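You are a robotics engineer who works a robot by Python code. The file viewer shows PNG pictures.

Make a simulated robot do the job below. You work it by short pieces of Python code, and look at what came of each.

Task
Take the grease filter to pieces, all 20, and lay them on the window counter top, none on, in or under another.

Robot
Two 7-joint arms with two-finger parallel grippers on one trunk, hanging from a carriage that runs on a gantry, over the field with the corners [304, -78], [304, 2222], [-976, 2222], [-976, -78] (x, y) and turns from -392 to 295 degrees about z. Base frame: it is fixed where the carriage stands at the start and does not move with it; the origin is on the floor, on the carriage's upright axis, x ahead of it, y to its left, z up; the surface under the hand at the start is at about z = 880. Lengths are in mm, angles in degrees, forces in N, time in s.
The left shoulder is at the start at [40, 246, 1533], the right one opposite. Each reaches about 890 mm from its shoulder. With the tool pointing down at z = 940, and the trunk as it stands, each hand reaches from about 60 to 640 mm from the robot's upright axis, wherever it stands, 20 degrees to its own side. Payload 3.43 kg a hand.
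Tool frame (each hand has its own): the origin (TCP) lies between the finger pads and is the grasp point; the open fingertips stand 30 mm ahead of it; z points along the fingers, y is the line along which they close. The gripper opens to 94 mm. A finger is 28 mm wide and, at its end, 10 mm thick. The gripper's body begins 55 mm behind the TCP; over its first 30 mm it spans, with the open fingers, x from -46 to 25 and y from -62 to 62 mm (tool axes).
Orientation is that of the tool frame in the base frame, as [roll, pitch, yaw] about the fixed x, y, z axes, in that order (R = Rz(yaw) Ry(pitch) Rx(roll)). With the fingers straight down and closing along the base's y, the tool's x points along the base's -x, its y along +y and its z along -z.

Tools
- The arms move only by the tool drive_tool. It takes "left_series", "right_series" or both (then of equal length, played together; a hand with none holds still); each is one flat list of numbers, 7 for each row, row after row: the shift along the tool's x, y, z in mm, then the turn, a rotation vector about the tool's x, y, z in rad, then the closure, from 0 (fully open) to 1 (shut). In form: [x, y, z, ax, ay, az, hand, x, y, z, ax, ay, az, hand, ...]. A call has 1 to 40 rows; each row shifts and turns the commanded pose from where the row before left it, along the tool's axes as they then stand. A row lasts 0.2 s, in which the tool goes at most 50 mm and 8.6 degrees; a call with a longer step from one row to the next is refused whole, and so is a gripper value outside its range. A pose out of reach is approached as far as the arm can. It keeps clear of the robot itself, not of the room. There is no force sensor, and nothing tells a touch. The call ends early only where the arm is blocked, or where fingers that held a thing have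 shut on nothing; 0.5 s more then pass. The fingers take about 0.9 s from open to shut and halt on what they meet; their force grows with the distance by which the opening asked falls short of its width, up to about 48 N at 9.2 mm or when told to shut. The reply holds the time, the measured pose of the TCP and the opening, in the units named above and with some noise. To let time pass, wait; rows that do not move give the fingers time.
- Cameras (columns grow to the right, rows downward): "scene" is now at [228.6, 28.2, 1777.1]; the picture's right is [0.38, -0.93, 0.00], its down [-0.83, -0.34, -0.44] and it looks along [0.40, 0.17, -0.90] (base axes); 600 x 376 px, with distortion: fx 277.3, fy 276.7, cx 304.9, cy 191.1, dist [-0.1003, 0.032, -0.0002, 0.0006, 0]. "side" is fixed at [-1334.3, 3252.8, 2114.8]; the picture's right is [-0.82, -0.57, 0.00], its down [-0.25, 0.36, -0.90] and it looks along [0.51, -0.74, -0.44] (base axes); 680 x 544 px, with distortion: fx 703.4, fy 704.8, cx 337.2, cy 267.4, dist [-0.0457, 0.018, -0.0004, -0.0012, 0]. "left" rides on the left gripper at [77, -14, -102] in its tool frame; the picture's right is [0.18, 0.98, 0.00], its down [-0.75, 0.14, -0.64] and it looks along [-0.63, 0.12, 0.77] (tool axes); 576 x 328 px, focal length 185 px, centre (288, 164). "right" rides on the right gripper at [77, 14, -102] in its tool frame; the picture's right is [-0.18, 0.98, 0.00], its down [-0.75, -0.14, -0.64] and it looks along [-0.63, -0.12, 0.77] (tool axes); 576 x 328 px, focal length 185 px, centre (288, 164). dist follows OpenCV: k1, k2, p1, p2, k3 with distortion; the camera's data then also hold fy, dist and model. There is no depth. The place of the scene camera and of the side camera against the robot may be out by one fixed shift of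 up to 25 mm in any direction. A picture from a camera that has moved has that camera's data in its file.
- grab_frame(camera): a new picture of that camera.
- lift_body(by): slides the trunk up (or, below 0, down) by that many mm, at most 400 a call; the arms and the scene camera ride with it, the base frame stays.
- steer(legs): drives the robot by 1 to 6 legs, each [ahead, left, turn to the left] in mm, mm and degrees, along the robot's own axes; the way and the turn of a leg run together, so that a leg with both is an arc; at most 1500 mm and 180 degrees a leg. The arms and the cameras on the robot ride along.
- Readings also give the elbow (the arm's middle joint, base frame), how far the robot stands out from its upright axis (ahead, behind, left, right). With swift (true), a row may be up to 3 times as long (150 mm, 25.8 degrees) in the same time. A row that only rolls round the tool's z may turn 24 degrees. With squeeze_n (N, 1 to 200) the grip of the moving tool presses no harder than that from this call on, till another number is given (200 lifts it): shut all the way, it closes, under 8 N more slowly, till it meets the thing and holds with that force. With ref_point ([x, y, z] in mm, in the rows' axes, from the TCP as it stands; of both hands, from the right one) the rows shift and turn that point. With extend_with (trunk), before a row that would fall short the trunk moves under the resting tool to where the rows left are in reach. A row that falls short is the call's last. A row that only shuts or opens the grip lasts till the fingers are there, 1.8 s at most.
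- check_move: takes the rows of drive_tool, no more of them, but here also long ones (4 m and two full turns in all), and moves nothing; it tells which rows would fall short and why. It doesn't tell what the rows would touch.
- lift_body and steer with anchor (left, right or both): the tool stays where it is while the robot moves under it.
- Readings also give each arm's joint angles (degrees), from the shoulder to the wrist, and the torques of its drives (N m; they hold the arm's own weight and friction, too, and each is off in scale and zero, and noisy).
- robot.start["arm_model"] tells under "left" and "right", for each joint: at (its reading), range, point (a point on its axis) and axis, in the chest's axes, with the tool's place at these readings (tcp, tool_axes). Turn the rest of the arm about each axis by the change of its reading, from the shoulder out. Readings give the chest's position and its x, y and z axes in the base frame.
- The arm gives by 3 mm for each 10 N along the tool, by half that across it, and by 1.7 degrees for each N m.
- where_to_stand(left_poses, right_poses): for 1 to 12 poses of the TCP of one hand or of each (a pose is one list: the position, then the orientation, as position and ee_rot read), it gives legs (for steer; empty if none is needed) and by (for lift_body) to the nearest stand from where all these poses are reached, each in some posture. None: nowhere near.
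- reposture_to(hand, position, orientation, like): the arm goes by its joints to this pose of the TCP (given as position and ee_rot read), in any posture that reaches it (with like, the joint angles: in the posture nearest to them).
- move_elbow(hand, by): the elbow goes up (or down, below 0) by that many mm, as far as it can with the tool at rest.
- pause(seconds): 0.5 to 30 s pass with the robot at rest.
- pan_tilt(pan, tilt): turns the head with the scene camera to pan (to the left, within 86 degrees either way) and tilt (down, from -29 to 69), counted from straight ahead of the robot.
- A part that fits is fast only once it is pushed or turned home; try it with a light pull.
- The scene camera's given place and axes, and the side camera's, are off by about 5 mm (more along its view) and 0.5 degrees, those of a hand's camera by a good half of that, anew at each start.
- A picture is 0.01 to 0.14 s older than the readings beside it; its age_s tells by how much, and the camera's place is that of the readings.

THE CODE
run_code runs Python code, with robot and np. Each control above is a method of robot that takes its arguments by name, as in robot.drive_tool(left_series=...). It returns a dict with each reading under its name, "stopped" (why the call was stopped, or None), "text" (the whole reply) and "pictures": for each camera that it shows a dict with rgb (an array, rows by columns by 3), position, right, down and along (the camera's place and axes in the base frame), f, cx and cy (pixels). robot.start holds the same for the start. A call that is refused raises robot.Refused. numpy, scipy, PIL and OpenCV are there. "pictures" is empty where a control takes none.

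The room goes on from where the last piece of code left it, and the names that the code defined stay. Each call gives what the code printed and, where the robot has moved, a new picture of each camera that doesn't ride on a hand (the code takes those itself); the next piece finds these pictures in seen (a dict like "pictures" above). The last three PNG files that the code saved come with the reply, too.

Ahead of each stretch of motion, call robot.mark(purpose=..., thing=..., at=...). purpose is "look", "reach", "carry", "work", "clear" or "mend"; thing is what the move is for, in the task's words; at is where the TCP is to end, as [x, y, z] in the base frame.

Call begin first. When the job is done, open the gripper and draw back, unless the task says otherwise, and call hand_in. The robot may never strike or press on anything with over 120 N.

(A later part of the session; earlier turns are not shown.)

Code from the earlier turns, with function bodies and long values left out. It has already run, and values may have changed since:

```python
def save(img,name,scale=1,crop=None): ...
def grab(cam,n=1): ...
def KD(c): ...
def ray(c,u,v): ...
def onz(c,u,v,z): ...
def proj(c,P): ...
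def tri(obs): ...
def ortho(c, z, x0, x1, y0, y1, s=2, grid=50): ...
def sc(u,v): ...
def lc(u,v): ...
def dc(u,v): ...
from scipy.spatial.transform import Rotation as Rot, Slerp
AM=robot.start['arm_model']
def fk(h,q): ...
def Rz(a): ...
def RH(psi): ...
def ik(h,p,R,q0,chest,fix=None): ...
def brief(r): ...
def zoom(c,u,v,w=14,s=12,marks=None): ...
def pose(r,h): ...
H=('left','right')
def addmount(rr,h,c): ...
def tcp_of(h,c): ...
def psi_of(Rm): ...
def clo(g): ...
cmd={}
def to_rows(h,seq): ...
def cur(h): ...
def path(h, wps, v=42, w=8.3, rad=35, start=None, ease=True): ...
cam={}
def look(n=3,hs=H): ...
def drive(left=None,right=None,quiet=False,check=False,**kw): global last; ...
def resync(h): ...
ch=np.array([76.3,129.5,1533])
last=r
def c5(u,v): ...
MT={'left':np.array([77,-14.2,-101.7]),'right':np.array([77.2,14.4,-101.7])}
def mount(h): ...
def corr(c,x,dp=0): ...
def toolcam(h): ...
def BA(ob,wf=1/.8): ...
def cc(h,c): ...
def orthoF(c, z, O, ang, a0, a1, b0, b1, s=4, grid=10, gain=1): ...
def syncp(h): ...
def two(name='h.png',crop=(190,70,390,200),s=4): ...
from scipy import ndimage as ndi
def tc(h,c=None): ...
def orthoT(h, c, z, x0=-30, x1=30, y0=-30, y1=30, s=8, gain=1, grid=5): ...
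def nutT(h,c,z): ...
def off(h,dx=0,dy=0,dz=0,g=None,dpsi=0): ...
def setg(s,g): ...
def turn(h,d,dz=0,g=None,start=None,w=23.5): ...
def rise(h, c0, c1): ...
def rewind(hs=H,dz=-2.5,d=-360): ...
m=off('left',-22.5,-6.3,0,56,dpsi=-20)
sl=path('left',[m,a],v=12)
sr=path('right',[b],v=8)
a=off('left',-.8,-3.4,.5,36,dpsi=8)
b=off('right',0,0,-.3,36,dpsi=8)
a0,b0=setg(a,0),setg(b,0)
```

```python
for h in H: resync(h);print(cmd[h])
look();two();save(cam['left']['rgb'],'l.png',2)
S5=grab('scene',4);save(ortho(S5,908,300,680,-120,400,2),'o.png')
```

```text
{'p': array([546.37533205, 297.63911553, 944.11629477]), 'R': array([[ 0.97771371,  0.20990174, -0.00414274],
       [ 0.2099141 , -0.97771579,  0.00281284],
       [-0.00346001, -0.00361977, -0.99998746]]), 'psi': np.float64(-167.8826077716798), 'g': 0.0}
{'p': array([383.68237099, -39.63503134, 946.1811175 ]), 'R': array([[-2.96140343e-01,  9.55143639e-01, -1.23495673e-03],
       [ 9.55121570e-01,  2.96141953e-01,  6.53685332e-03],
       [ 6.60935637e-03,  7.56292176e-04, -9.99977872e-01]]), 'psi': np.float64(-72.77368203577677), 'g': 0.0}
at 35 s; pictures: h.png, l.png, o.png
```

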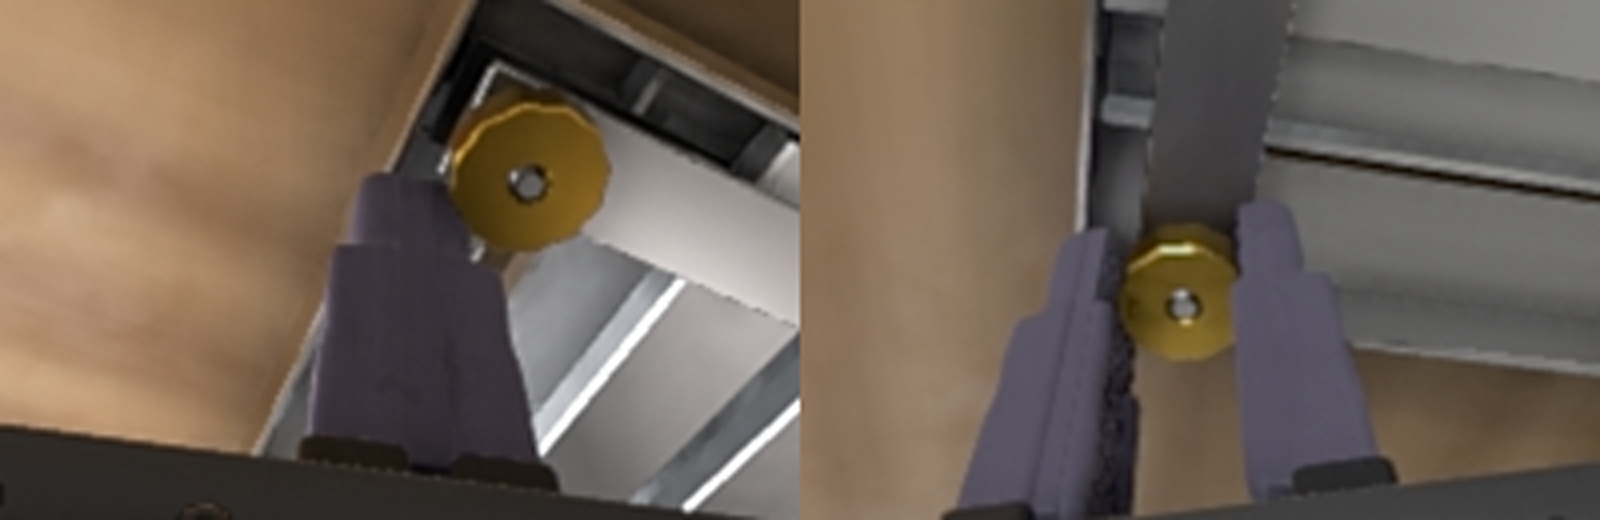

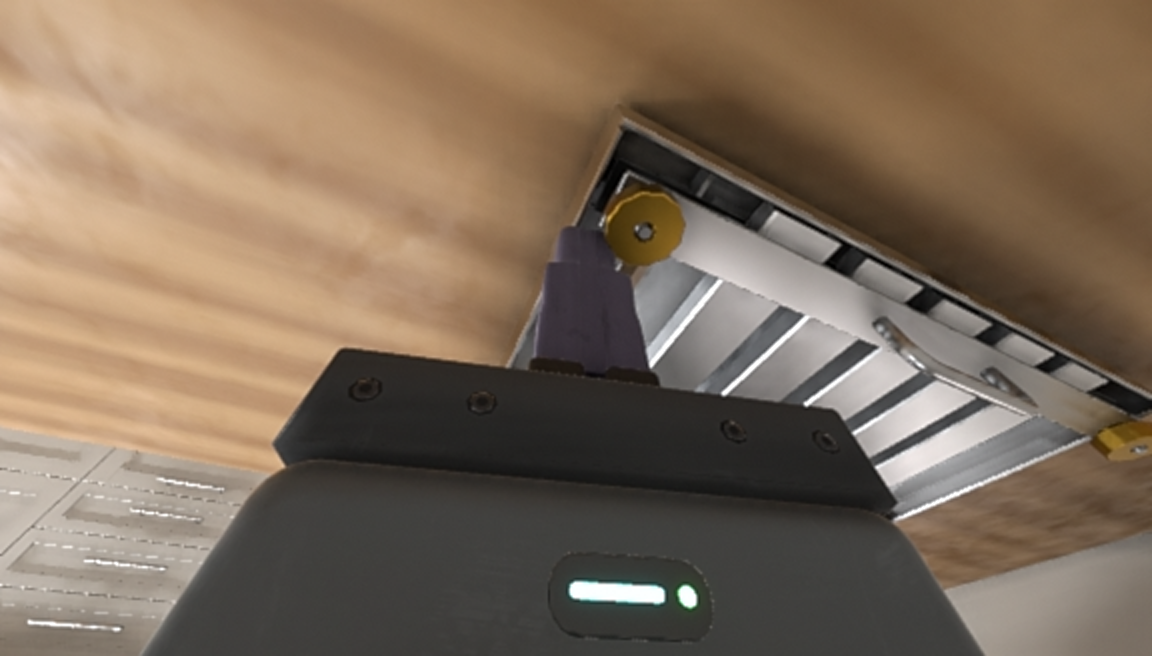

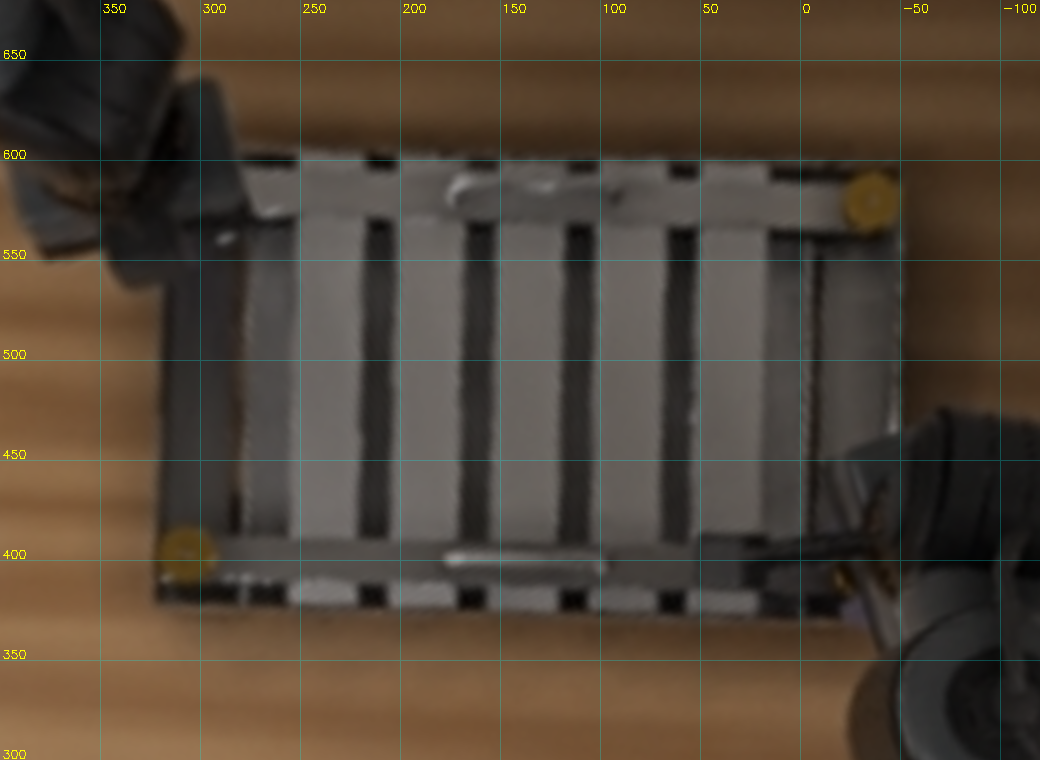

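```python
def jac(h,q):
    m=AM[h];R=np.eye(3);t=np.zeros(3);ax=[];pt=[]
    for i in range(7):
        a=np.array(m['axis'][i]);a=a/np.linalg.norm(a);p=np.array(m['point'][i])
        pt.append(R@p+t);ax.append(R@a)
        Ri=Rot.from_rotvec(a*np.radians(q[i]-m['at'][i])).as_matrix();t=t+R@(p-Ri@p);R=R@Ri
    P=R@np.array(m['tcp'])+t
    return P,R@np.array(m['tool_axes']).T,np.array([np.r_[np.cross(a,P-p)/1000,a] for a,p in zip(ax,pt)]).T
def sim(h,q,seq,W=np.ones(7)):
    q=np.array(q,float);out=[]
    for s in seq:
        for it in range(12):
            P,Rr,J=jac(h,q);e=np.r_[(s[:3]-ch-P)/1000,Rot.from_matrix(RH(s[3])@Rr.T).as_rotvec()]
            q=q+np.degrees(W*(np.linalg.pinv(J*W)@e))*(1/(9-it) if it<8 else 1)
        out.append(q.copy())
    return np.array(out)
tests=[('left',(16,2,-10,68,-33,-82,-129),[568,296,945,-170,0],360,(16,-10,-8,65,43,-79,158)),
('left',(16,-10,-8,65,43,-79,158),[569,296,945,190,0],-360,(43,19,-62,56,-66,-39,-63)),
('left',(52,24,-87,66,-62,-25,-136),[546,296,944,-260,0],92,(40,22,-62,63,-68,-40,-57)),
('right',(-13,-3,-21,97,60,-82,126),[390,-34,945,-165,0],360,(-6,12,-14,95,-72,-79,-108)),
('right',(-7,12,-13,96,-70,-80,-110),[390,-34,945,195,0],-360,(-12,-7,-18,96,71,-79,112)),
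('right',(-13,-7,-17,97,70,-79,111),[384,-40,946,-165,0],92,(-17,2,-19,102,29,-84,63))]
for h,q,s,d,qe in tests:
    o=sim(h,q,turn(h,d,start=s));print(h,o[-1].round(),qe)
print(sim(*tests[1][:2],turn('left',-360,start=tests[1][2])).round())
```

```text
left [ 36. -33.  48.  57.  67. -37. 100.] (16, -10, -8, 65, 43, -79, 158)
left [ 42.  20. -62.  57. -67. -40. -63.] (43, 19, -62, 56, -66, -39, -63)
left [ 40.  23. -63.  63. -68. -40. -57.] (40, 22, -62, 63, -68, -40, -57)
right [ 10.  28. -41.  94. -76. -62. -80.] (-6, 12, -14, 95, -72, -79, -108)
right [ -9. -25.  -1.  94.  77. -64.  86.] (-12, -7, -18, 96, 71, -79, 112)
right [-17.   3. -20. 102.  28. -84.  65.] (-17, 2, -19, 102, 29, -84, 63)
[[ 15.  -9.  -9.  66.  38. -80. 152.]
 [ 13.  -6. -10.  68.  27. -82. 140.]
 [ 13.  -4. -10.  70.  16. -83. 128.]
 [ 12.  -3. -10.  70.   5. -83. 116.]
 [ 13.  -1. -10.  70.  -6. -83. 104.]
 [ 13.  -0.  -9.  70. -17. -83.  92.]
 [ 15.   2.  -9.  68. -28. -82.  80.]
 [ 17.   3. -11.  66. -38. -80.  68.]
 [ 19.   5. -13.  64. -48. -77.  57.]
 [ 22.   8. -18.  61. -56. -73.  45.]
 [ 26.  11. -24.  59. -62. -68.  32.]
 [ 29.  13. -31.  58. -65. -62.  17.]
 [ 32.  15. -38.  57. -67. -57.   1.]
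 [ 35.  17. -45.  56. -68. -52. -17.]
 [ 38.  18. -52.  56. -68. -47. -35.]
 [ 41.  19. -58.  57. -67. -42. -54.]
 [ 42.  20. -62.  57. -67. -40. -63.]]
at 35 s; pictures: none, as the robot has not moved
```

```python
L5=grab('left',8);R5=grab('right',8)
c=cc('left',L5);PA=onz(c,322,115.6,926.5);print(PA,onz(c,570,224,925))
save(np.hstack([orthoF(c,908,PA,-91.5,-30,50,-40,40,8),orthoF(c,926.5,PA,-91.5,-20,20,-20,20,16,grid=0)]),'o.png')
save(np.hstack([zoom(L5,322,115,w=30,s=10),zoom(L5,555,222,w=30,s=10)]),'z.png')
print(c['position']-PA)
```

```text
[571.77867754 284.32557478 926.5       ] [565.98011258 -52.30484253 925.        ]
[ 43.10291154  44.05077043 119.17954602]
at 35 s; pictures: o.png, z.png
```

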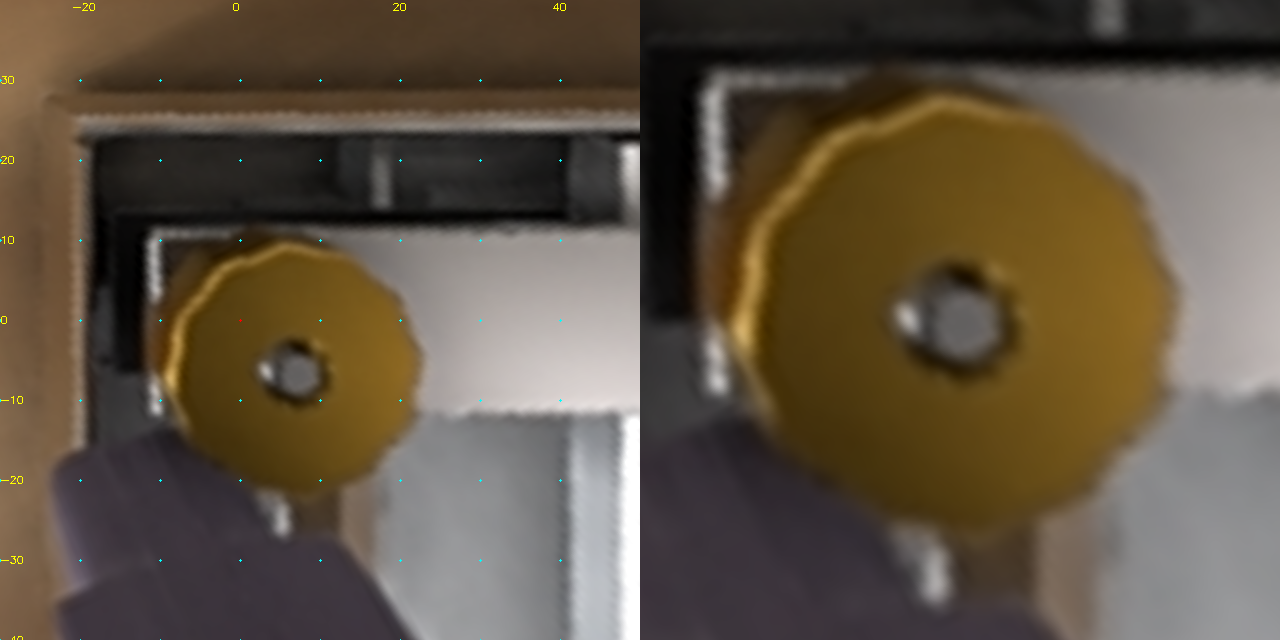

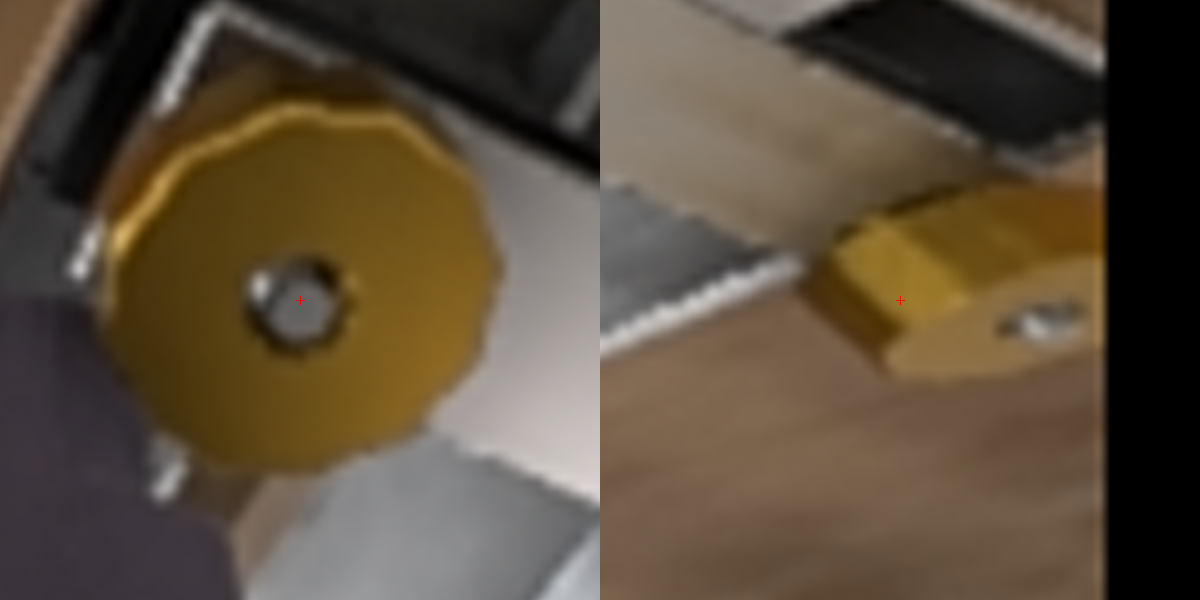

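```python
np.set_printoptions(linewidth=200,suppress=True)
for ti,idx in ((1,(3,8,10,12,14)),(2,(1,3)),(4,(1,3,6,9,12)),(5,(1,3))):
    h,q,s,d,qe=tests[ti];seq=turn(h,d,start=s);o=sim(h,q,seq)
    for i in idx:
        dq=(o[i]-o[i-1])/.2;J=jac(h,o[i])[2]
        print(h,'psi',round(seq[i][3]),'q',o[i].round(),'dq/s',dq.round());print((J[:3]*np.radians(dq)*1000).round())
```

```text
left psi 111 q [ 12.  -3. -10.  70.   5. -83. 116.] dq/s [ -1.   8.   1.   3. -55.  -2. -61.]
[[-12.   2.   1.  15.  -9.  -7.   0.]
 [ -0.  93.   7.  -2. -97.   1.  -0.]
 [ -9. -11.  -0.  20.  -0.  -0.  -0.]]
left psi -1 q [ 19.   5. -13.  64. -48. -77.  57.] dq/s [ 13.  11. -13. -12. -49.  13. -57.]
[[129.   5. -30. -55. -86.  24.  -0.]
 [  0. 132. -53.  22. -54. -38.  -0.]
 [ 99. -14. -16. -70.   0.   0.  -0.]]
left psi -46 q [ 26.  11. -24.  59. -62. -68.  32.] dq/s [ 17.  13. -32. -11. -28.  26. -66.]
[[172.   8. -99. -43. -72.  18.  -0.]
 [  0. 170. -84.  34. -15. -85.   0.]
 [132. -17. -65. -55.   0.   0.  -0.]]
left psi -91 q [ 32.  15. -38.  57. -67. -57.   1.] dq/s [ 16.  10. -36.  -4.  -9.  28. -82.]
[[ 162.    8. -137.  -11.  -28.   -3.   -0.]
 [   0.  133.  -43.   18.    1.  -93.    0.]
 [ 124.  -12. -100.  -18.    0.    0.   -0.]]
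left psi -136 q [ 38.  18. -52.  56. -68. -47. -35.] dq/s [ 14.   7. -33.  -0.  -1.  25. -91.]
[[ 148.    6. -142.   -0.   -2.  -16.    0.]
 [   0.   88.    3.    1.    0.  -81.    0.]
 [ 114.   -7. -109.   -1.    0.    0.   -0.]]
left psi -226 q [  48.   24.  -78.   64.  -65.  -30. -106.] dq/s [-15.  -1.  30.  -3.  -8. -19.  99.]
[[-158.   -1.  152.    4.  -30.   30.   -0.]
 [  -0.  -11.  -70.   19.   17.   54.    0.]
 [-115.    1.  120.   -8.    0.    0.    0.]]
left psi -180 q [ 42.  23. -66.  63. -67. -38. -67.] dq/s [-15.  -3.  31.  -2.  -6. -20.  99.]
[[-155.   -3.  152.   -0.  -22.   26.   -0.]
 [  -0.  -42.  -34.   15.    9.   61.   -0.]
 [-113.    3.  115.   -8.    0.    0.    0.]]
right psi 161 q [-11.   8. -11.  98. -55. -83. -95.] dq/s [-14. -10.   9.   9.  51.  -9.  53.]
[[-143.    3.   25.   35.   84.  -12.   -0.]
 [  -0.   94.  -55.   13.  -36.  -27.    0.]
 [ -67.   15.    4.   48.    0.    0.   -0.]]
right psi 116 q [-14.   6. -12. 100. -33. -84. -71.] dq/s [-8. -4. -4.  6. 55. -3. 61.]
[[-83.   1.  -9.  24.  66.  -6.  -0.]
 [ -0.  32.  26.   7. -66.  -6.   0.]
 [-38.   5.  -1.  35.   0.   0.  -0.]]
right psi 49 q [-17.   5. -16. 102.   0. -85. -32.] dq/s [-2. -2. -9.  1. 55. -0. 66.]
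[[-17.   1. -20.   3.  26.  -1.   0.]
 [ -0.  20.  65.   1. -88.  -0.   0.]
 [ -8.   3.   0.   5.  -0.   0.  -0.]]
right psi -19 q [-15.   3. -21. 100.  33. -84.   7.] dq/s [ 3. -5. -7. -4. 55.  1. 64.]
[[ 35.   2. -13. -17. -19.   5.   0.]
 [  0.  46.  52.  -5. -91.  -1.  -0.]
 [ 16.   7.   1. -25.  -0.  -0.  -0.]]
right psi -86 q [-12.  -4. -21.  96.  65. -81.  41.] dq/s [  6. -16.   7.  -9.  51.   9.  53.]
[[ 61.   5.   4. -36. -69.  21.   0.]
 [  0. 147. -46.  -6. -68. -21.  -0.]
 [ 28.  23.  -4. -46.  -0.   0.  -0.]]
right psi -130 q [-14.  -1. -21.  99.  56. -83.  96.] dq/s [ -6.  17.  -7.   9. -52. -10. -53.]
[[ -65.   -6.   -8.   37.   54.  -26.    0.]
 [  -0. -150.   52.    8.   77.   18.    0.]
 [ -30.  -22.    3.   49.   -0.   -0.    0.]]
right psi -84 q [-17.   3. -20. 102.  33. -84.  71.] dq/s [ -5.   8.   5.   6. -56.  -3. -62.]
[[-53.  -3.   9.  25.  22.  -8.  -0.]
 [ -0. -64. -37.   7.  93.   2.   0.]
 [-24. -10.  -1.  35.  -0.  -0.   0.]]
at 35 s; pictures: none, as the robot has not moved
```

```python
for h,p in (('left',[572,284,945]),('right',[384,-40,946]),('left',[390,290,945]),('right',[566,-48,946])):
  for dz in (0,100):
    pp=np.array(p)+[0,0,dz]
    q,e=ik(h,pp,RH(0),np.array([5,0,-10,85,0,-90,0.]),ch,(4,0))
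    print(h,dz,q.round())
    for d in (-135,135):
        o=sim(h,q,turn(h,d,start=[*pp,0,0]));print('   ',d,o[-1].round(),(fk(h,o[-1])[2][3]+ch).round())
```

```text
left 0 [ 13.  -3. -11.  69.   0. -83.  11.]
    -135 [ 25.   9. -23.  59. -59. -70. -60.] [ 286.  415. 1241.]
    135 [ 20. -17.   1.  59.  59. -70.  83.] [ 257.  275. 1240.]
left 100 [ 12.  -2. -11.  87.   0. -99.  11.]
    -135 [  17.   -8.    6.   80.  -60. -102.  -80.] [ 244.  329. 1221.]
    135 [  19.    1.  -28.   80.   60. -102.  102.] [ 252.  369. 1221.]
right 0 [-18.   5. -15. 103.   0. -84.  16.]
    -135 [-13.  -4. -20.  97.  65. -81.  89.] [  67.  -83. 1198.]
    135 [ -9.  10. -11.  97. -65. -81. -57.] [  93. -171. 1198.]
right 100 [ -19.    5.  -15.  120.    0. -100.   16.]
    -135 [ -11.   18.  -34.  118.   44. -102.  129.] [  82. -204. 1206.]
    135 [ -18.  -10.    2.  118.  -45. -102.  -96.] [  41.  -59. 1206.]
left 0 [-16.   5. -17. 102.   0. -85.  17.]
    -135 [ -8.  10. -13.  96. -65. -81. -56.] [ 102.  430. 1197.]
    135 [-12.  -4. -21.  96.  65. -81.  91.] [  74.  339. 1197.]
left 100 [ -17.    5.  -17.  118.    0. -100.   17.]
    -135 [ -17.  -10.    1.  116.  -45. -103.  -94.] [  49.  319. 1204.]
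    135 [  -9.   17.  -35.  116.   45. -103.  129.] [  92.  460. 1204.]
right 0 [ 12.  -2.  -9.  72.   0. -84.   9.]
    -135 [ 19. -16.   2.  62.  60. -72.  80.] [ 251.  -25. 1234.]
    135 [ 22.  10. -18.  62. -60. -72. -63.] [ 272. -164. 1234.]
right 100 [  11.   -2.   -9.   89.    0. -100.    9.]
    -135 [  17.    4.  -26.   83.   59. -103.  101.] [ 244. -124. 1218.]
    135 [  15.   -9.   10.   83.  -59. -103.  -84.] [ 235.  -72. 1218.]
at 35 s; pictures: none, as the robot has not moved
```

```python
robot.mark(purpose='mend',thing='grease filter thumb nut (far left)',at=[572,284,944])
s=cur('left');up=s.copy();up[2]+=25;up[0]-=2;u2=np.array([555,293,1000,s[3],56])
drive(left=path('left',[up,u2],v=16))
qL,e=ik('left',np.array([571.8,284.3,995]),RH(-133.5),np.array([25,5,-20,69,-57,-80,-60.]),ch,(4,-56));print(qL.round(),e)
o=sim('left',qL,path('left',[[571.8,284.3,944,-133.5,56]],start=[571.8,284.3,995,-133.5,56],v=12));print(o.round())
```

```text
left tcp [ 556.8  292.4 1000.3] psi -167.9 err [ 1.8 -0.6  0.3] [-0.  -0.2 -0.1] gap 55.7 q [44, 24, -61, 70, -78, -40, -48] tq [24.5, 0.41, 6.26, 3.84, 0.0, -0.01, -0.02]
[ 18.  -0.  -4.  71. -56. -89. -74.] 6.479904457895957e-05
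[[ 18.   0.  -5.  71. -55. -88. -73.]
 [ 19.   2.  -8.  69. -53. -85. -73.]
 [ 19.   3. -10.  67. -52. -82. -73.]
 [ 20.   4. -12.  65. -50. -80. -74.]
 [ 20.   5. -14.  63. -48. -78. -74.]
 [ 20.   5. -15.  62. -47. -77. -74.]]
at 37 s; pictures: scene, side
```

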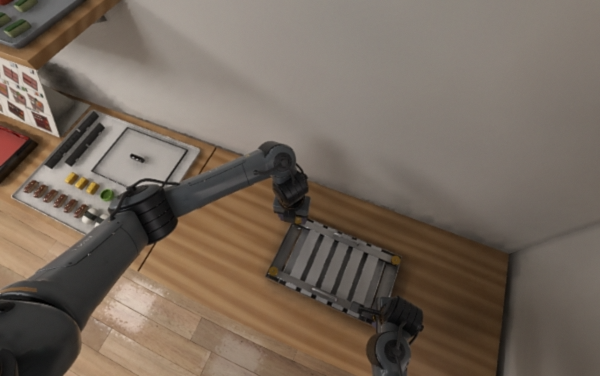

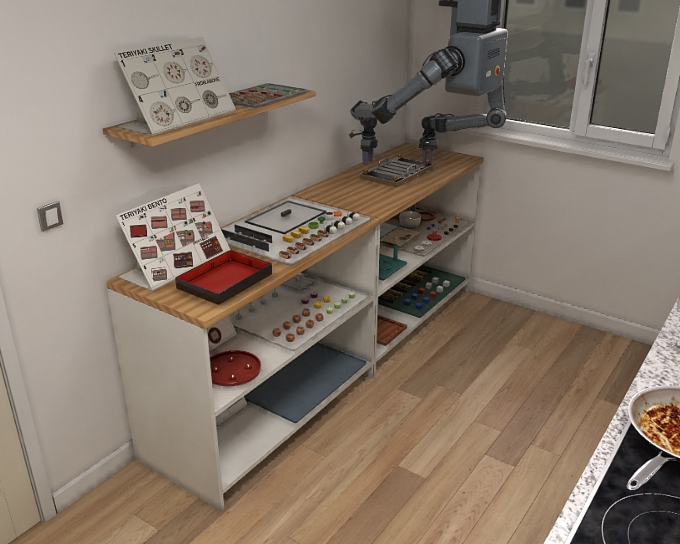

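```python
def repost(h,p,psi,q):
    global last
    r=robot.reposture_to(hand=h,position=[float(a) for a in p],orientation=[float(a) for a in Rot.from_matrix(RH(psi)).as_euler('xyz',degrees=True)],like=[float(a) for a in q]);brief(r);last=r
    cmd[h].update(p=np.array(p,float),R=RH(psi),psi=float(psi))
qL,e=ik('left',np.array([571,284.5,995]),RH(-163.5),np.array([20,0,-5,69,-62,-88,-100.]),ch,(4,-64));print(qL.round(),e)
repost('left',[571,284.5,995],-163.5,qL)
s=path('left',[[571,284.5,943.5,-163.5,50]],v=12)
drive(left=s+s[-1:]);look()
print(nutT('left',cam['left'],17.5).round(1))
two()
save(np.hstack([orthoT(h,cam[h],17.5,gain=1.3,s=8) for h in H]),'z.png')
```

```text
[ 20.   1.  -5.  69. -64. -88. -95.] 8.730787810881307e-06
t 38.9 stopped None
  left [570.1, 284.7, 995.2] [179.9, 0.1, 16.3] gap 55.7 q [20, 1, -5, 68, -66, -87, -93]
  right [383.4, -40.6, 945.6] [179.8, -0.4, 107.3] gap 25.4 q [-17, 2, -18, 102, 29, -84, 63]
  left tcp [569.7 284.  944.9] psi -163.5 err [-1.3 -0.5  1.4] [-0.1  0.2 -0.4] gap 49.6 q [23, 7, -18, 60, -55, -74, -96] tq [18.74, -0.09, 1.98, 5.43, 0.43, 0.16, 0.12]
[ 2.7 -0.3 12.5]
at 41 s; pictures: scene, side, h.png, z.png
```

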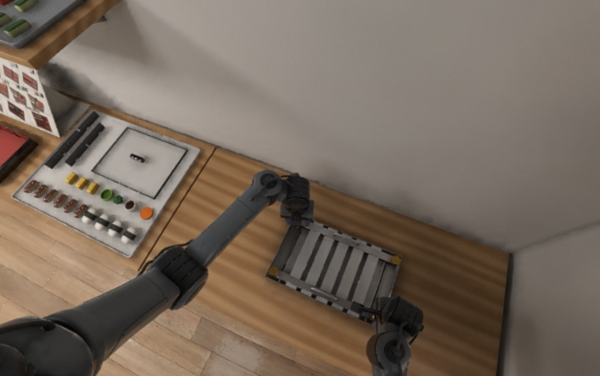

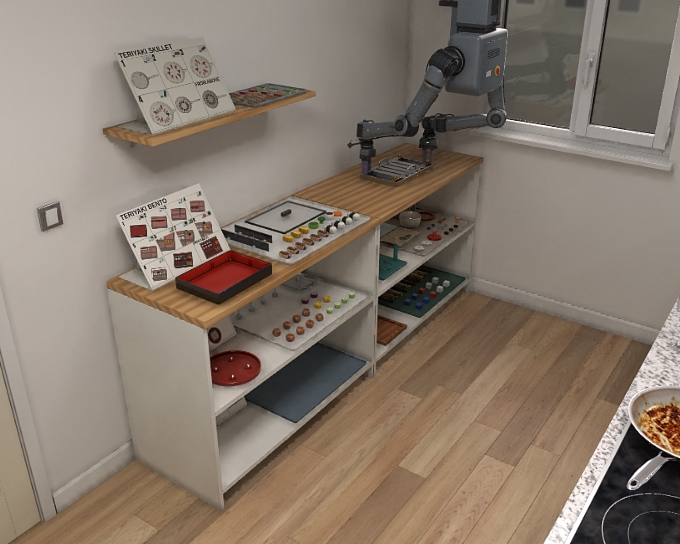

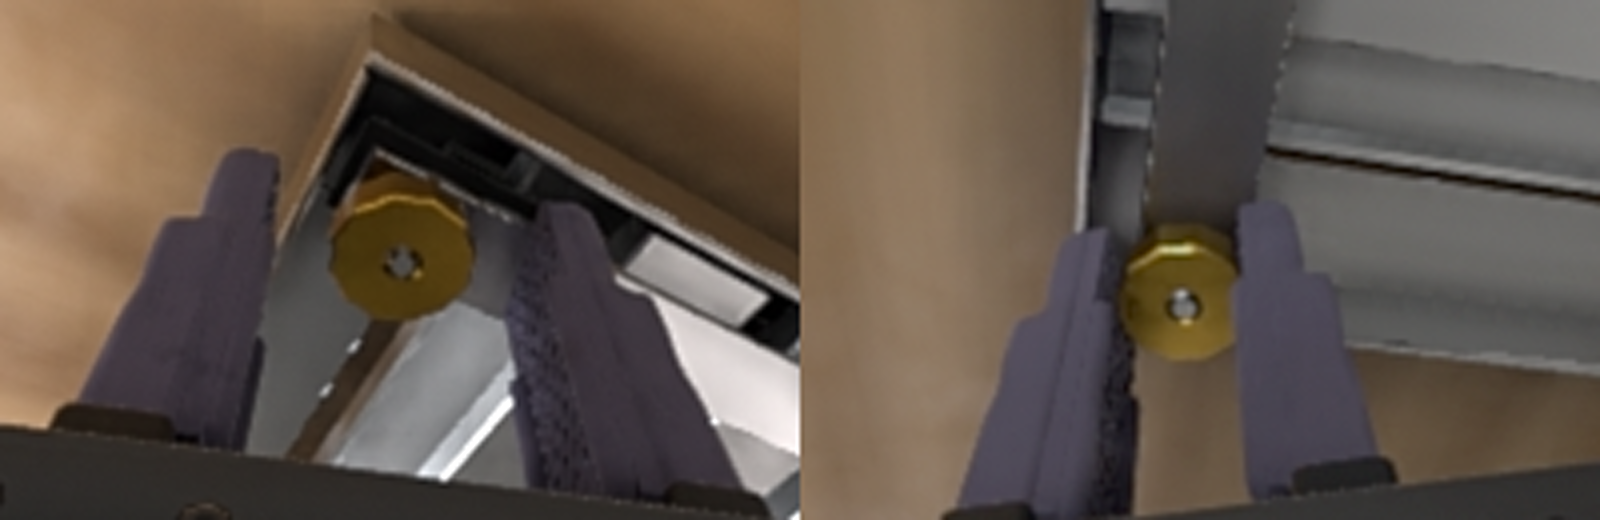

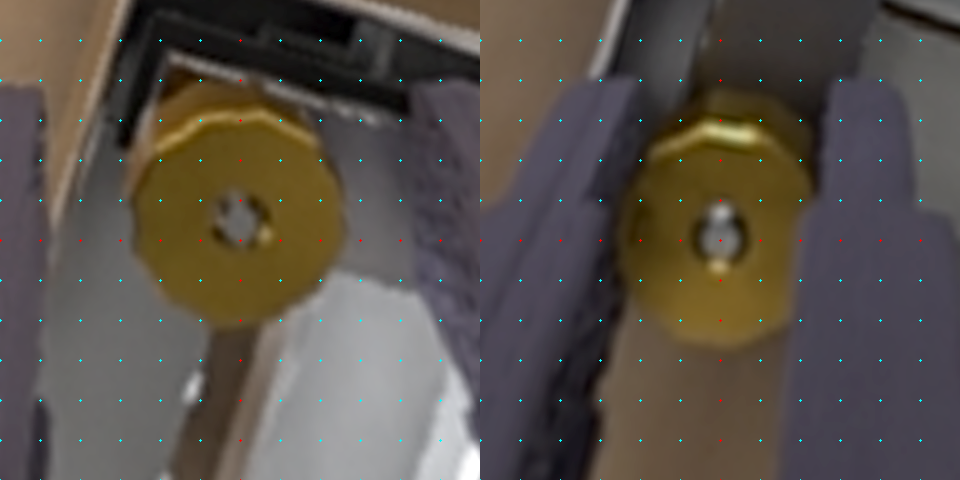

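```python
def qnow(h): return np.array(last[h+'_joint angles'],float)
def pturn(h,d,dz=0,start=None,lim=35,wmax=17,g=None,pull=0):
    s=cur(h) if start is None else np.array(start,float)
    if g is not None: s[4]=g
    n=int(abs(d)/10);ps=np.linspace(0,d,n+1)
    o=sim(h,qnow(h),[s+[0,0,0,a,0] for a in ps]);T=[0]
    for i in range(1,n+1):
        m=np.linalg.norm(jac(h,o[i])[2][:3]*np.radians(o[i]-o[i-1])*1000,axis=0)*[1,.5,.8,.8,.5,.8,0]
        T.append(T[-1]+max(m.max()/lim/.2,abs(d/n)/wmax))
    k=int(np.ceil(T[-1]+1));wt=np.ones(k);wt[0]=wt[-1]=.5;a=np.interp(np.cumsum(wt)/wt.sum()*T[-1],T,ps)
    return [s+[0,0,dz*x/d+pull*np.clip((x/d-.75)*4,0,1),x,0] for x in a]
a=off('left',1.8,-.2,-.3,36,dpsi=-6);a0=setg(a,0)
robot.mark(purpose='work',thing='grease filter thumb nuts (diagonal pair)',at=a[:3].tolist())
drive(left=[a,a0])
sl=pturn('left',240,.8,pull=2.5);sr=pturn('right',195,.7,pull=2.5)
print(len(sl),len(sr))
drive(sl+sl[-1:],sr);look();two()
save(np.hstack([orthoT(h,cam[h],18.5,gain=1.3,s=8) for h in H]),'z.png')
```

```text
left tcp [574.3 284.6 944.5] psi -169.5 err [ 1.6 -0.6  1.3] [ 0.2 -0.1  0.1] gap 25.5 q [24, 8, -20, 59, -56, -72, -99] tq [17.26, -0.49, 1.43, 4.15, 0.07, 0.09, 0.01]
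33 21
  left tcp [572.1 283.5 945.8] psi 70.5 err [-0.5 -1.7 -0.7] [ 0.1  0.2 -0.2] gap 25.2 q [16, -10, -9, 64, 42, -79, 41] tq [20.21, -1.6, -0.28, 7.26, 0.38, 0.37, 0.04]
  right tcp [383.5 -40.  946.8] psi 122.2 err [-0.1 -0.4 -2.6] [0.1 0.2 0.1] gap 25.3 q [-10, 10, -10, 98, -64, -82, -46] tq [7.68, 2.02, 1.97, 8.84, -0.01, -0.74, -0.05]
at 49 s; pictures: scene, side, h.png, z.png
```

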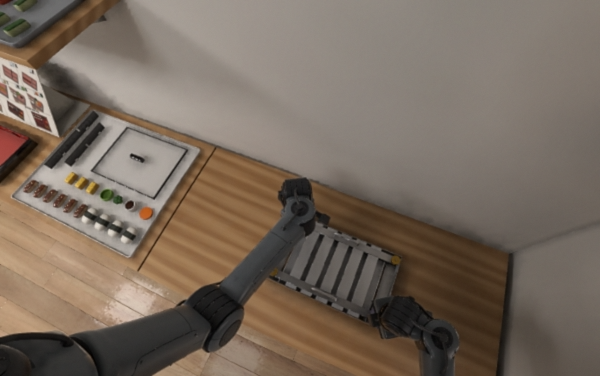

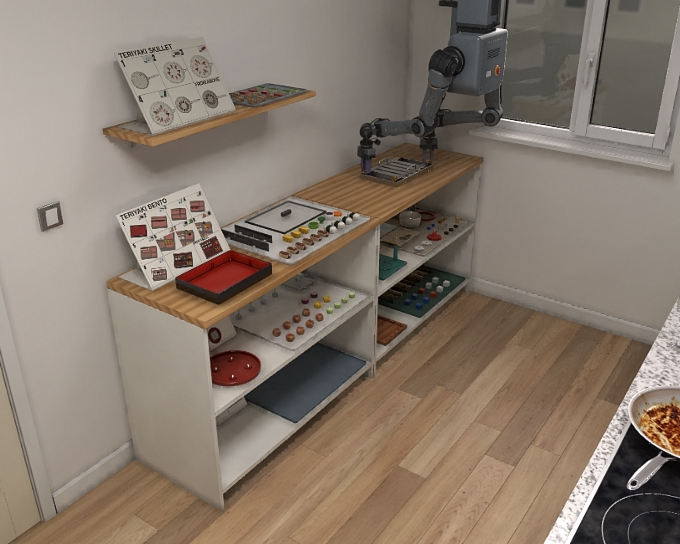

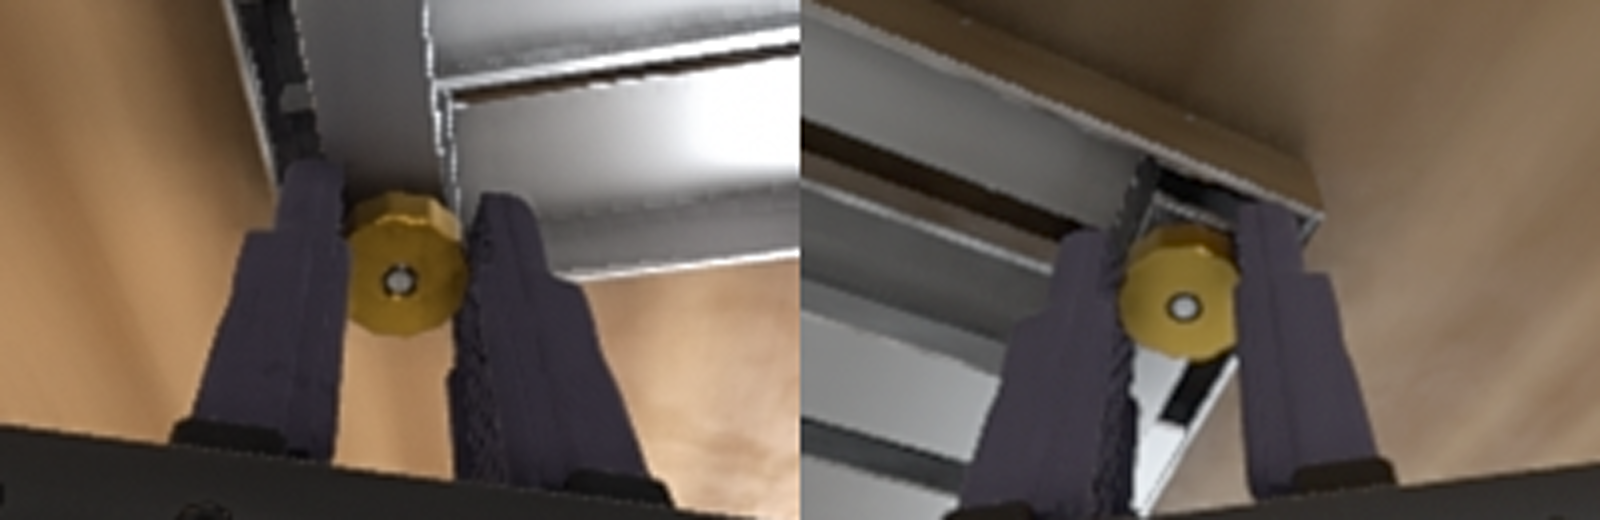

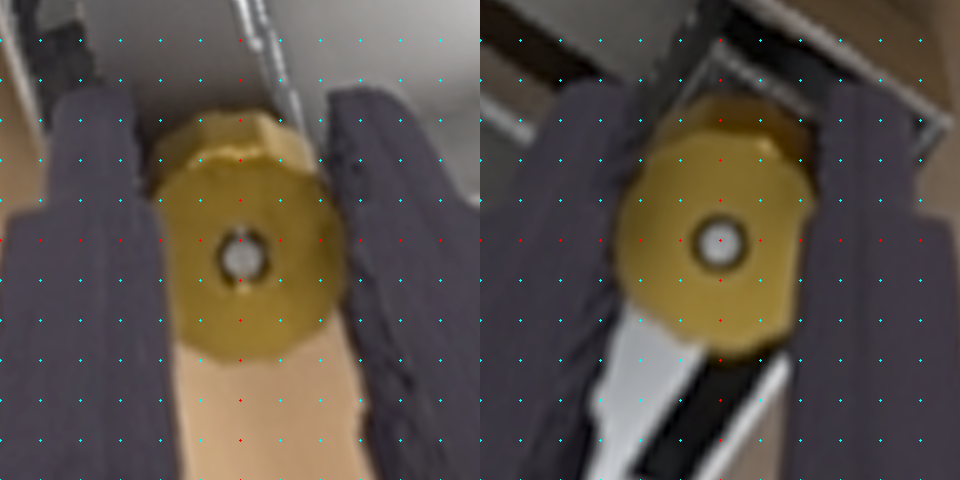

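```python
STK={'left':240,'right':270};tot={'left':695,'right':695}
def nutfit(h,c,z):
    # twelve-sided top face: edge fit on the far half
    im=orthoT(h,c,z,grid=0).astype(np.float32)
    yl=(im[...,0]-im[...,2])/(im[...,0]+im[...,2]+8);lg=np.log(im.mean(2)+10)
    n=nutT(h,c,z);d=np.degrees(np.arctan2(MT[h][1],MT[h][0]))+180
    th=np.radians(np.linspace(d-80,d+80,81));best=None
    def sc_(x):
        r=x[3]/np.cos((th-np.radians(x[2])+np.pi/12)%(np.pi/6)-np.pi/12)
        def sm(I,rr): return ndi.map_coordinates(I,[(30-x[0]-rr*np.cos(th))*8,(30+x[1]+rr*np.sin(th))*8],order=1)
        return -(np.sqrt(np.abs(sm(lg,r-.5)-sm(lg,r+.5))+.01).mean()+3*(sm(yl,r-1)-sm(yl,r+1)).mean())+.02*(x[3]-13.1)**2
    from scipy.optimize import minimize
    for a0 in (-12,-6,0,6,12):
        x0=np.array([n[0],n[1],a0,13.1]);s=minimize(sc_,x0,method='Nelder-Mead',options=dict(initial_simplex=np.vstack([x0,x0+np.diag([.6,.6,3,.3])])))
        if best is None or s.fun<best.fun:best=s
    x=best.x;x[2]=(x[2]+15)%30-15;return x
def wind(hs,dz):
    s={h:[off(h,g=60)]+pturn(h,-STK[h],dz,lim=60,wmax=23.5,g=60) for h in hs}
    for h in hs:
        e=setg(s[h][-1],44);s[h][-1]=e;s[h].append(e)
    drive(**s,quiet=True);look(hs=hs)
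    o={h:nutfit(h,cam[h],18) for h in hs};print('offsets',{h:o[h].round(1) for h in hs});return o
def stroke(hs,o,pitch=1.2,dz0=0):
    s={}
    for h in hs:
        if np.abs(o[h][:2]).max()>6 or abs(o[h][3]-13.1)>1: raise RuntimeError('nut off')
        a=off(h,o[h][0]*.8,o[h][1]*.8,dz0,36,dpsi=float(np.clip(-o[h][2],-8,8)));a0=setg(a,0)
        t=pturn(h,STK[h],pitch*STK[h]/360,start=a0,lim=42,wmax=20);s[h]=[a,a0]+t+t[-1:];tot[h]+=STK[h]
    drive(**s);look(hs=hs)
def pulltest(hs,d=3):
    b={h:cam[h] for h in hs}
    drive(**{h:[off(h,dz=d)]*2 for h in hs});look(hs=hs)
    r={h:rise(h,b[h],cam[h]) for h in hs};print('pull',r,tot);return {h:r[h][0][0] for h in hs}
o=wind(H,-2.5)
ims=[orthoT(h,cam[h],18,gain=1.3,s=6) for h in H]
stroke(H,o);pulltest(H)
save(np.hstack(ims+[orthoT(h,cam[h],18,gain=1.3,s=6) for h in H]),'z.png');two()
```

```text
offsets {'left': array([-2. , -1.6, -2.3, 12.9]), 'right': array([-0.8, -0.3,  6.1, 12.7])}
  left tcp [567.5 285.4 943.3] psi 72.8 err [-3.4 -0.7 -1.5] [ -0.1   0.7 -63.5] gap 0.1 q [13, -4, -12, 69, 9, -83, 12] tq [18.77, -3.41, -0.84, 8.09, -0.12, 0.49, -0.01]
  right tcp [383.6 -38.5 948.1] psi 116.1 err [0.6 1.3 0.4] [-0.2  0.1 -0.1] gap 25.3 q [-10, 9, -10, 98, -62, -82, -42] tq [5.67, 0.98, 2.05, 6.43, 0.08, -0.49, -0.1]
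t: 62.2
left_position: [567.3, 285.5, 943.6]
left_ee_rot: [179.6, -0.6, -170.7]
left_finger_gap: 0.1
left_joint angles: [13.1, -3.8, -11.7, 68.8, 9.4, -82.9, 12.0]
left_joint torques: [18.77, -3.41, -0.84, 8.09, -0.12, 0.49, -0.01]
left_elbow: [221.8, 348.3, 1210.8]
right_position: [383.0, -38.0, 947.6]
right_ee_rot: [179.8, -0.3, -63.9]
right_finger_gap: 25.3
right_joint angles: [-10.4, 9.4, -10.3, 98.4, -62.4, -82.2, -41.8]
right_joint torques: [5.67, 0.98, 2.05, 6.43, 0.08, -0.49, -0.1]
right_elbow: [87.2, -165.0, 1199.2]
left joints allow a turn about the tool's z of: [340.0, -60.0]
right joints allow a turn about the tool's z of: [290.0, -190.0]
trunk travel left (down, up): [-766.0, 15.0]
robot x, y, heading: [77.5, 126.6, 0.3]
stands out: [540.0, 94.0, 307.0, 358.0]
chest position: [75.9, 130.6, 1533.6]
chest axes: [[1.0, 0.002, -0.0003], [-0.002, 1.0, 0.0004], [0.0003, -0.0004, 1.0]]
head pan, tilt: [22.3, 64.2]
stopped in row 29 (left hand): the held thing left the tool; the commanded pose is now the measured one
Traceback (most recent call last):
  File "code31", line 37, in <module>
    stroke(H,o);pulltest(H)
    ~~~~~~^^^^^
  File "code31", line 30, in stroke
    drive(**s);look(hs=hs)
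    ~~~~~^^^^^
  File "code8", line 78, in drive
    print(r['text']); raise RuntimeError('stopped or off: '+str(r['stopped']))
                      ^^^^^^^^^^^^^^^^^^^^^^^^^^^^^^^^^^^^^^^^^^^^^^^^^^^^^^^^
RuntimeError: stopped or off: stopped in row 29 (left hand): the held thing left the tool; the commanded pose is now the measured one
at 62 s; pictures: scene, side
```

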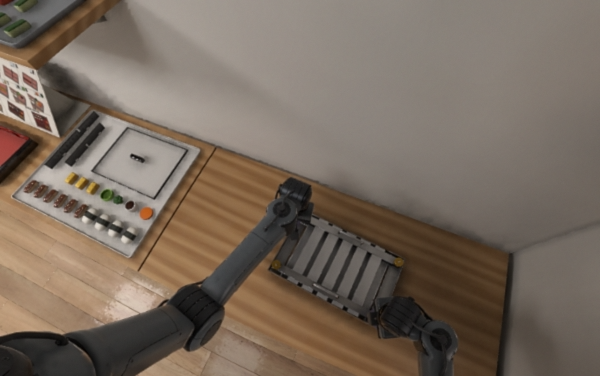

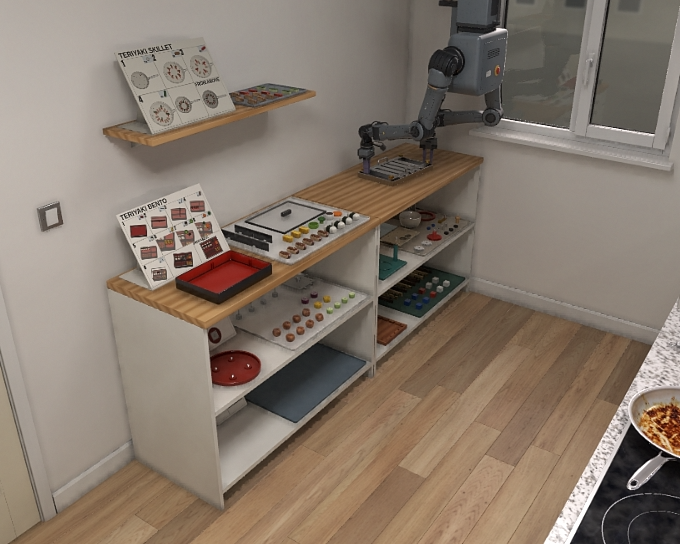

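```python
for h in H: resync(h);print(cur(h))
look(6);two();save(cam['left']['rgb'],'l.png',2)
save(np.hstack(ims+[orthoT(h,cam[h],18,gain=1.3,s=6) for h in H]),'z.png')
```

```text
[567.50705432 285.43429186 943.34625271   9.30304311   0.        ]
[383.58659455 -38.48919635 948.13525293 115.99788084   0.        ]
at 62 s; pictures: h.png, l.png, z.png
```

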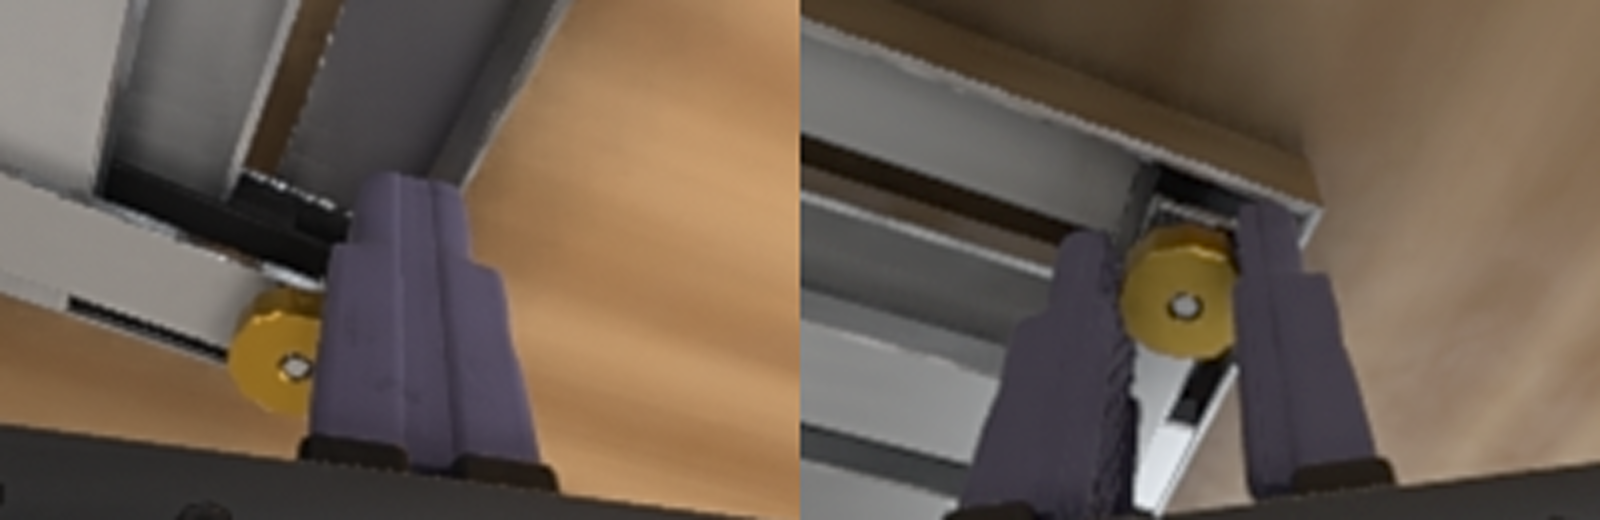

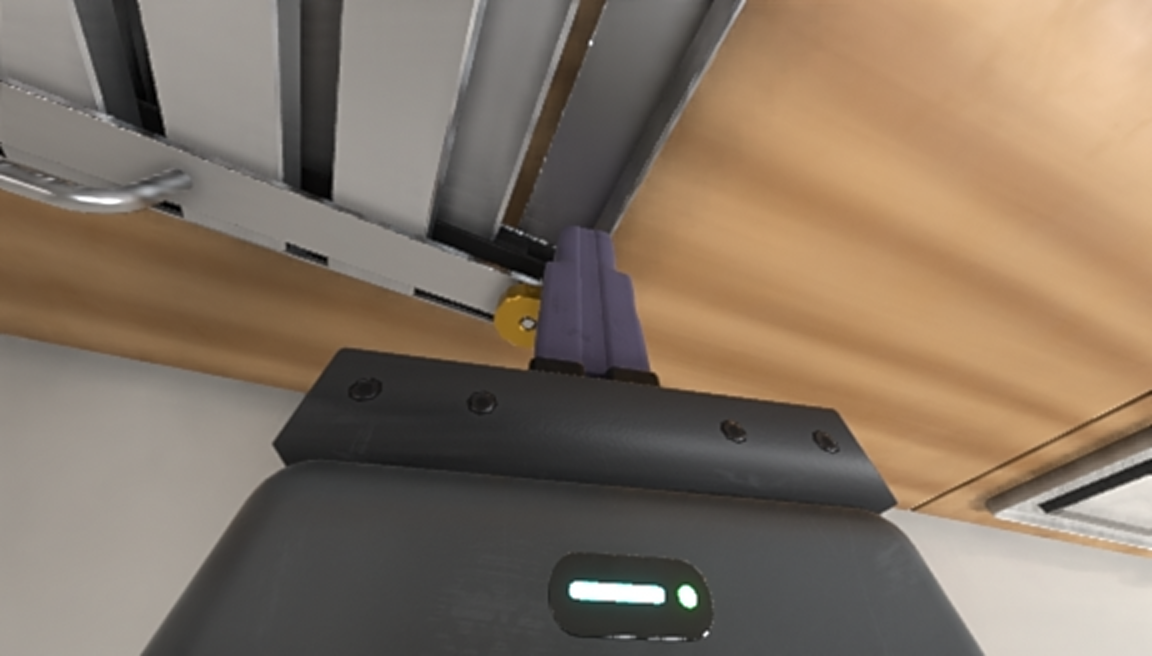

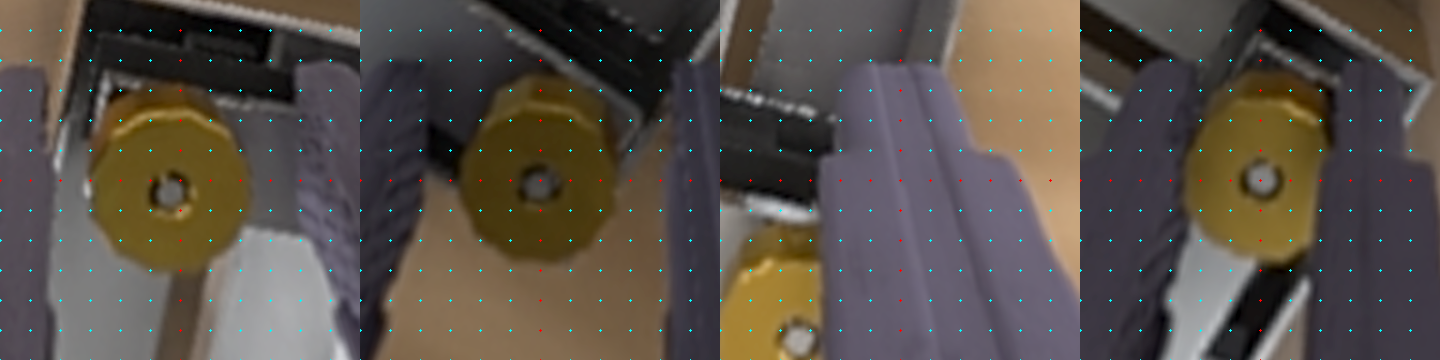

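```python
c=cc('left',cam['left']);PA=onz(c,190+297/4-.4,70+368/4-.4,927.5);print(PA)
robot.mark(purpose='mend',thing='grease filter thumb nut (far left)',at=[float(PA[0]),float(PA[1]),948])
s=cur('left');up=s+[-1,1,22,0,0];u2=np.array([PA[0],PA[1],972,s[3]-16,50])
s1=path('left',[up,u2],v=16)
s2=turn('left',-165,start=s1[-1])
s3=path('left',[[PA[0],PA[1],947.5,s2[-1][3],46]],start=s2[-1],v=12)
drive(left=s1+s2+s3+s3[-1:]);look()
print(nutfit('left',cam['left'],20).round(1))
two()
save(np.hstack([orthoT(h,cam[h],20,gain=1.3,s=8) for h in H]),'z.png')
```

```text
[594.53996886 273.09768406 927.5       ]
  left tcp [595.4 272.6 947.3] psi -171.7 err [ 0.8 -0.5 -0.2] [ 0.1 -0.1  0.2] gap 46.5 q [33, 8, -31, 50, -59, -64, -92] tq [23.93, -0.68, 2.91, 6.39, 0.0, -0.14, -0.01]
[-0.1  1.9  0.1 13.1]
at 66 s; pictures: scene, side, h.png, z.png
```

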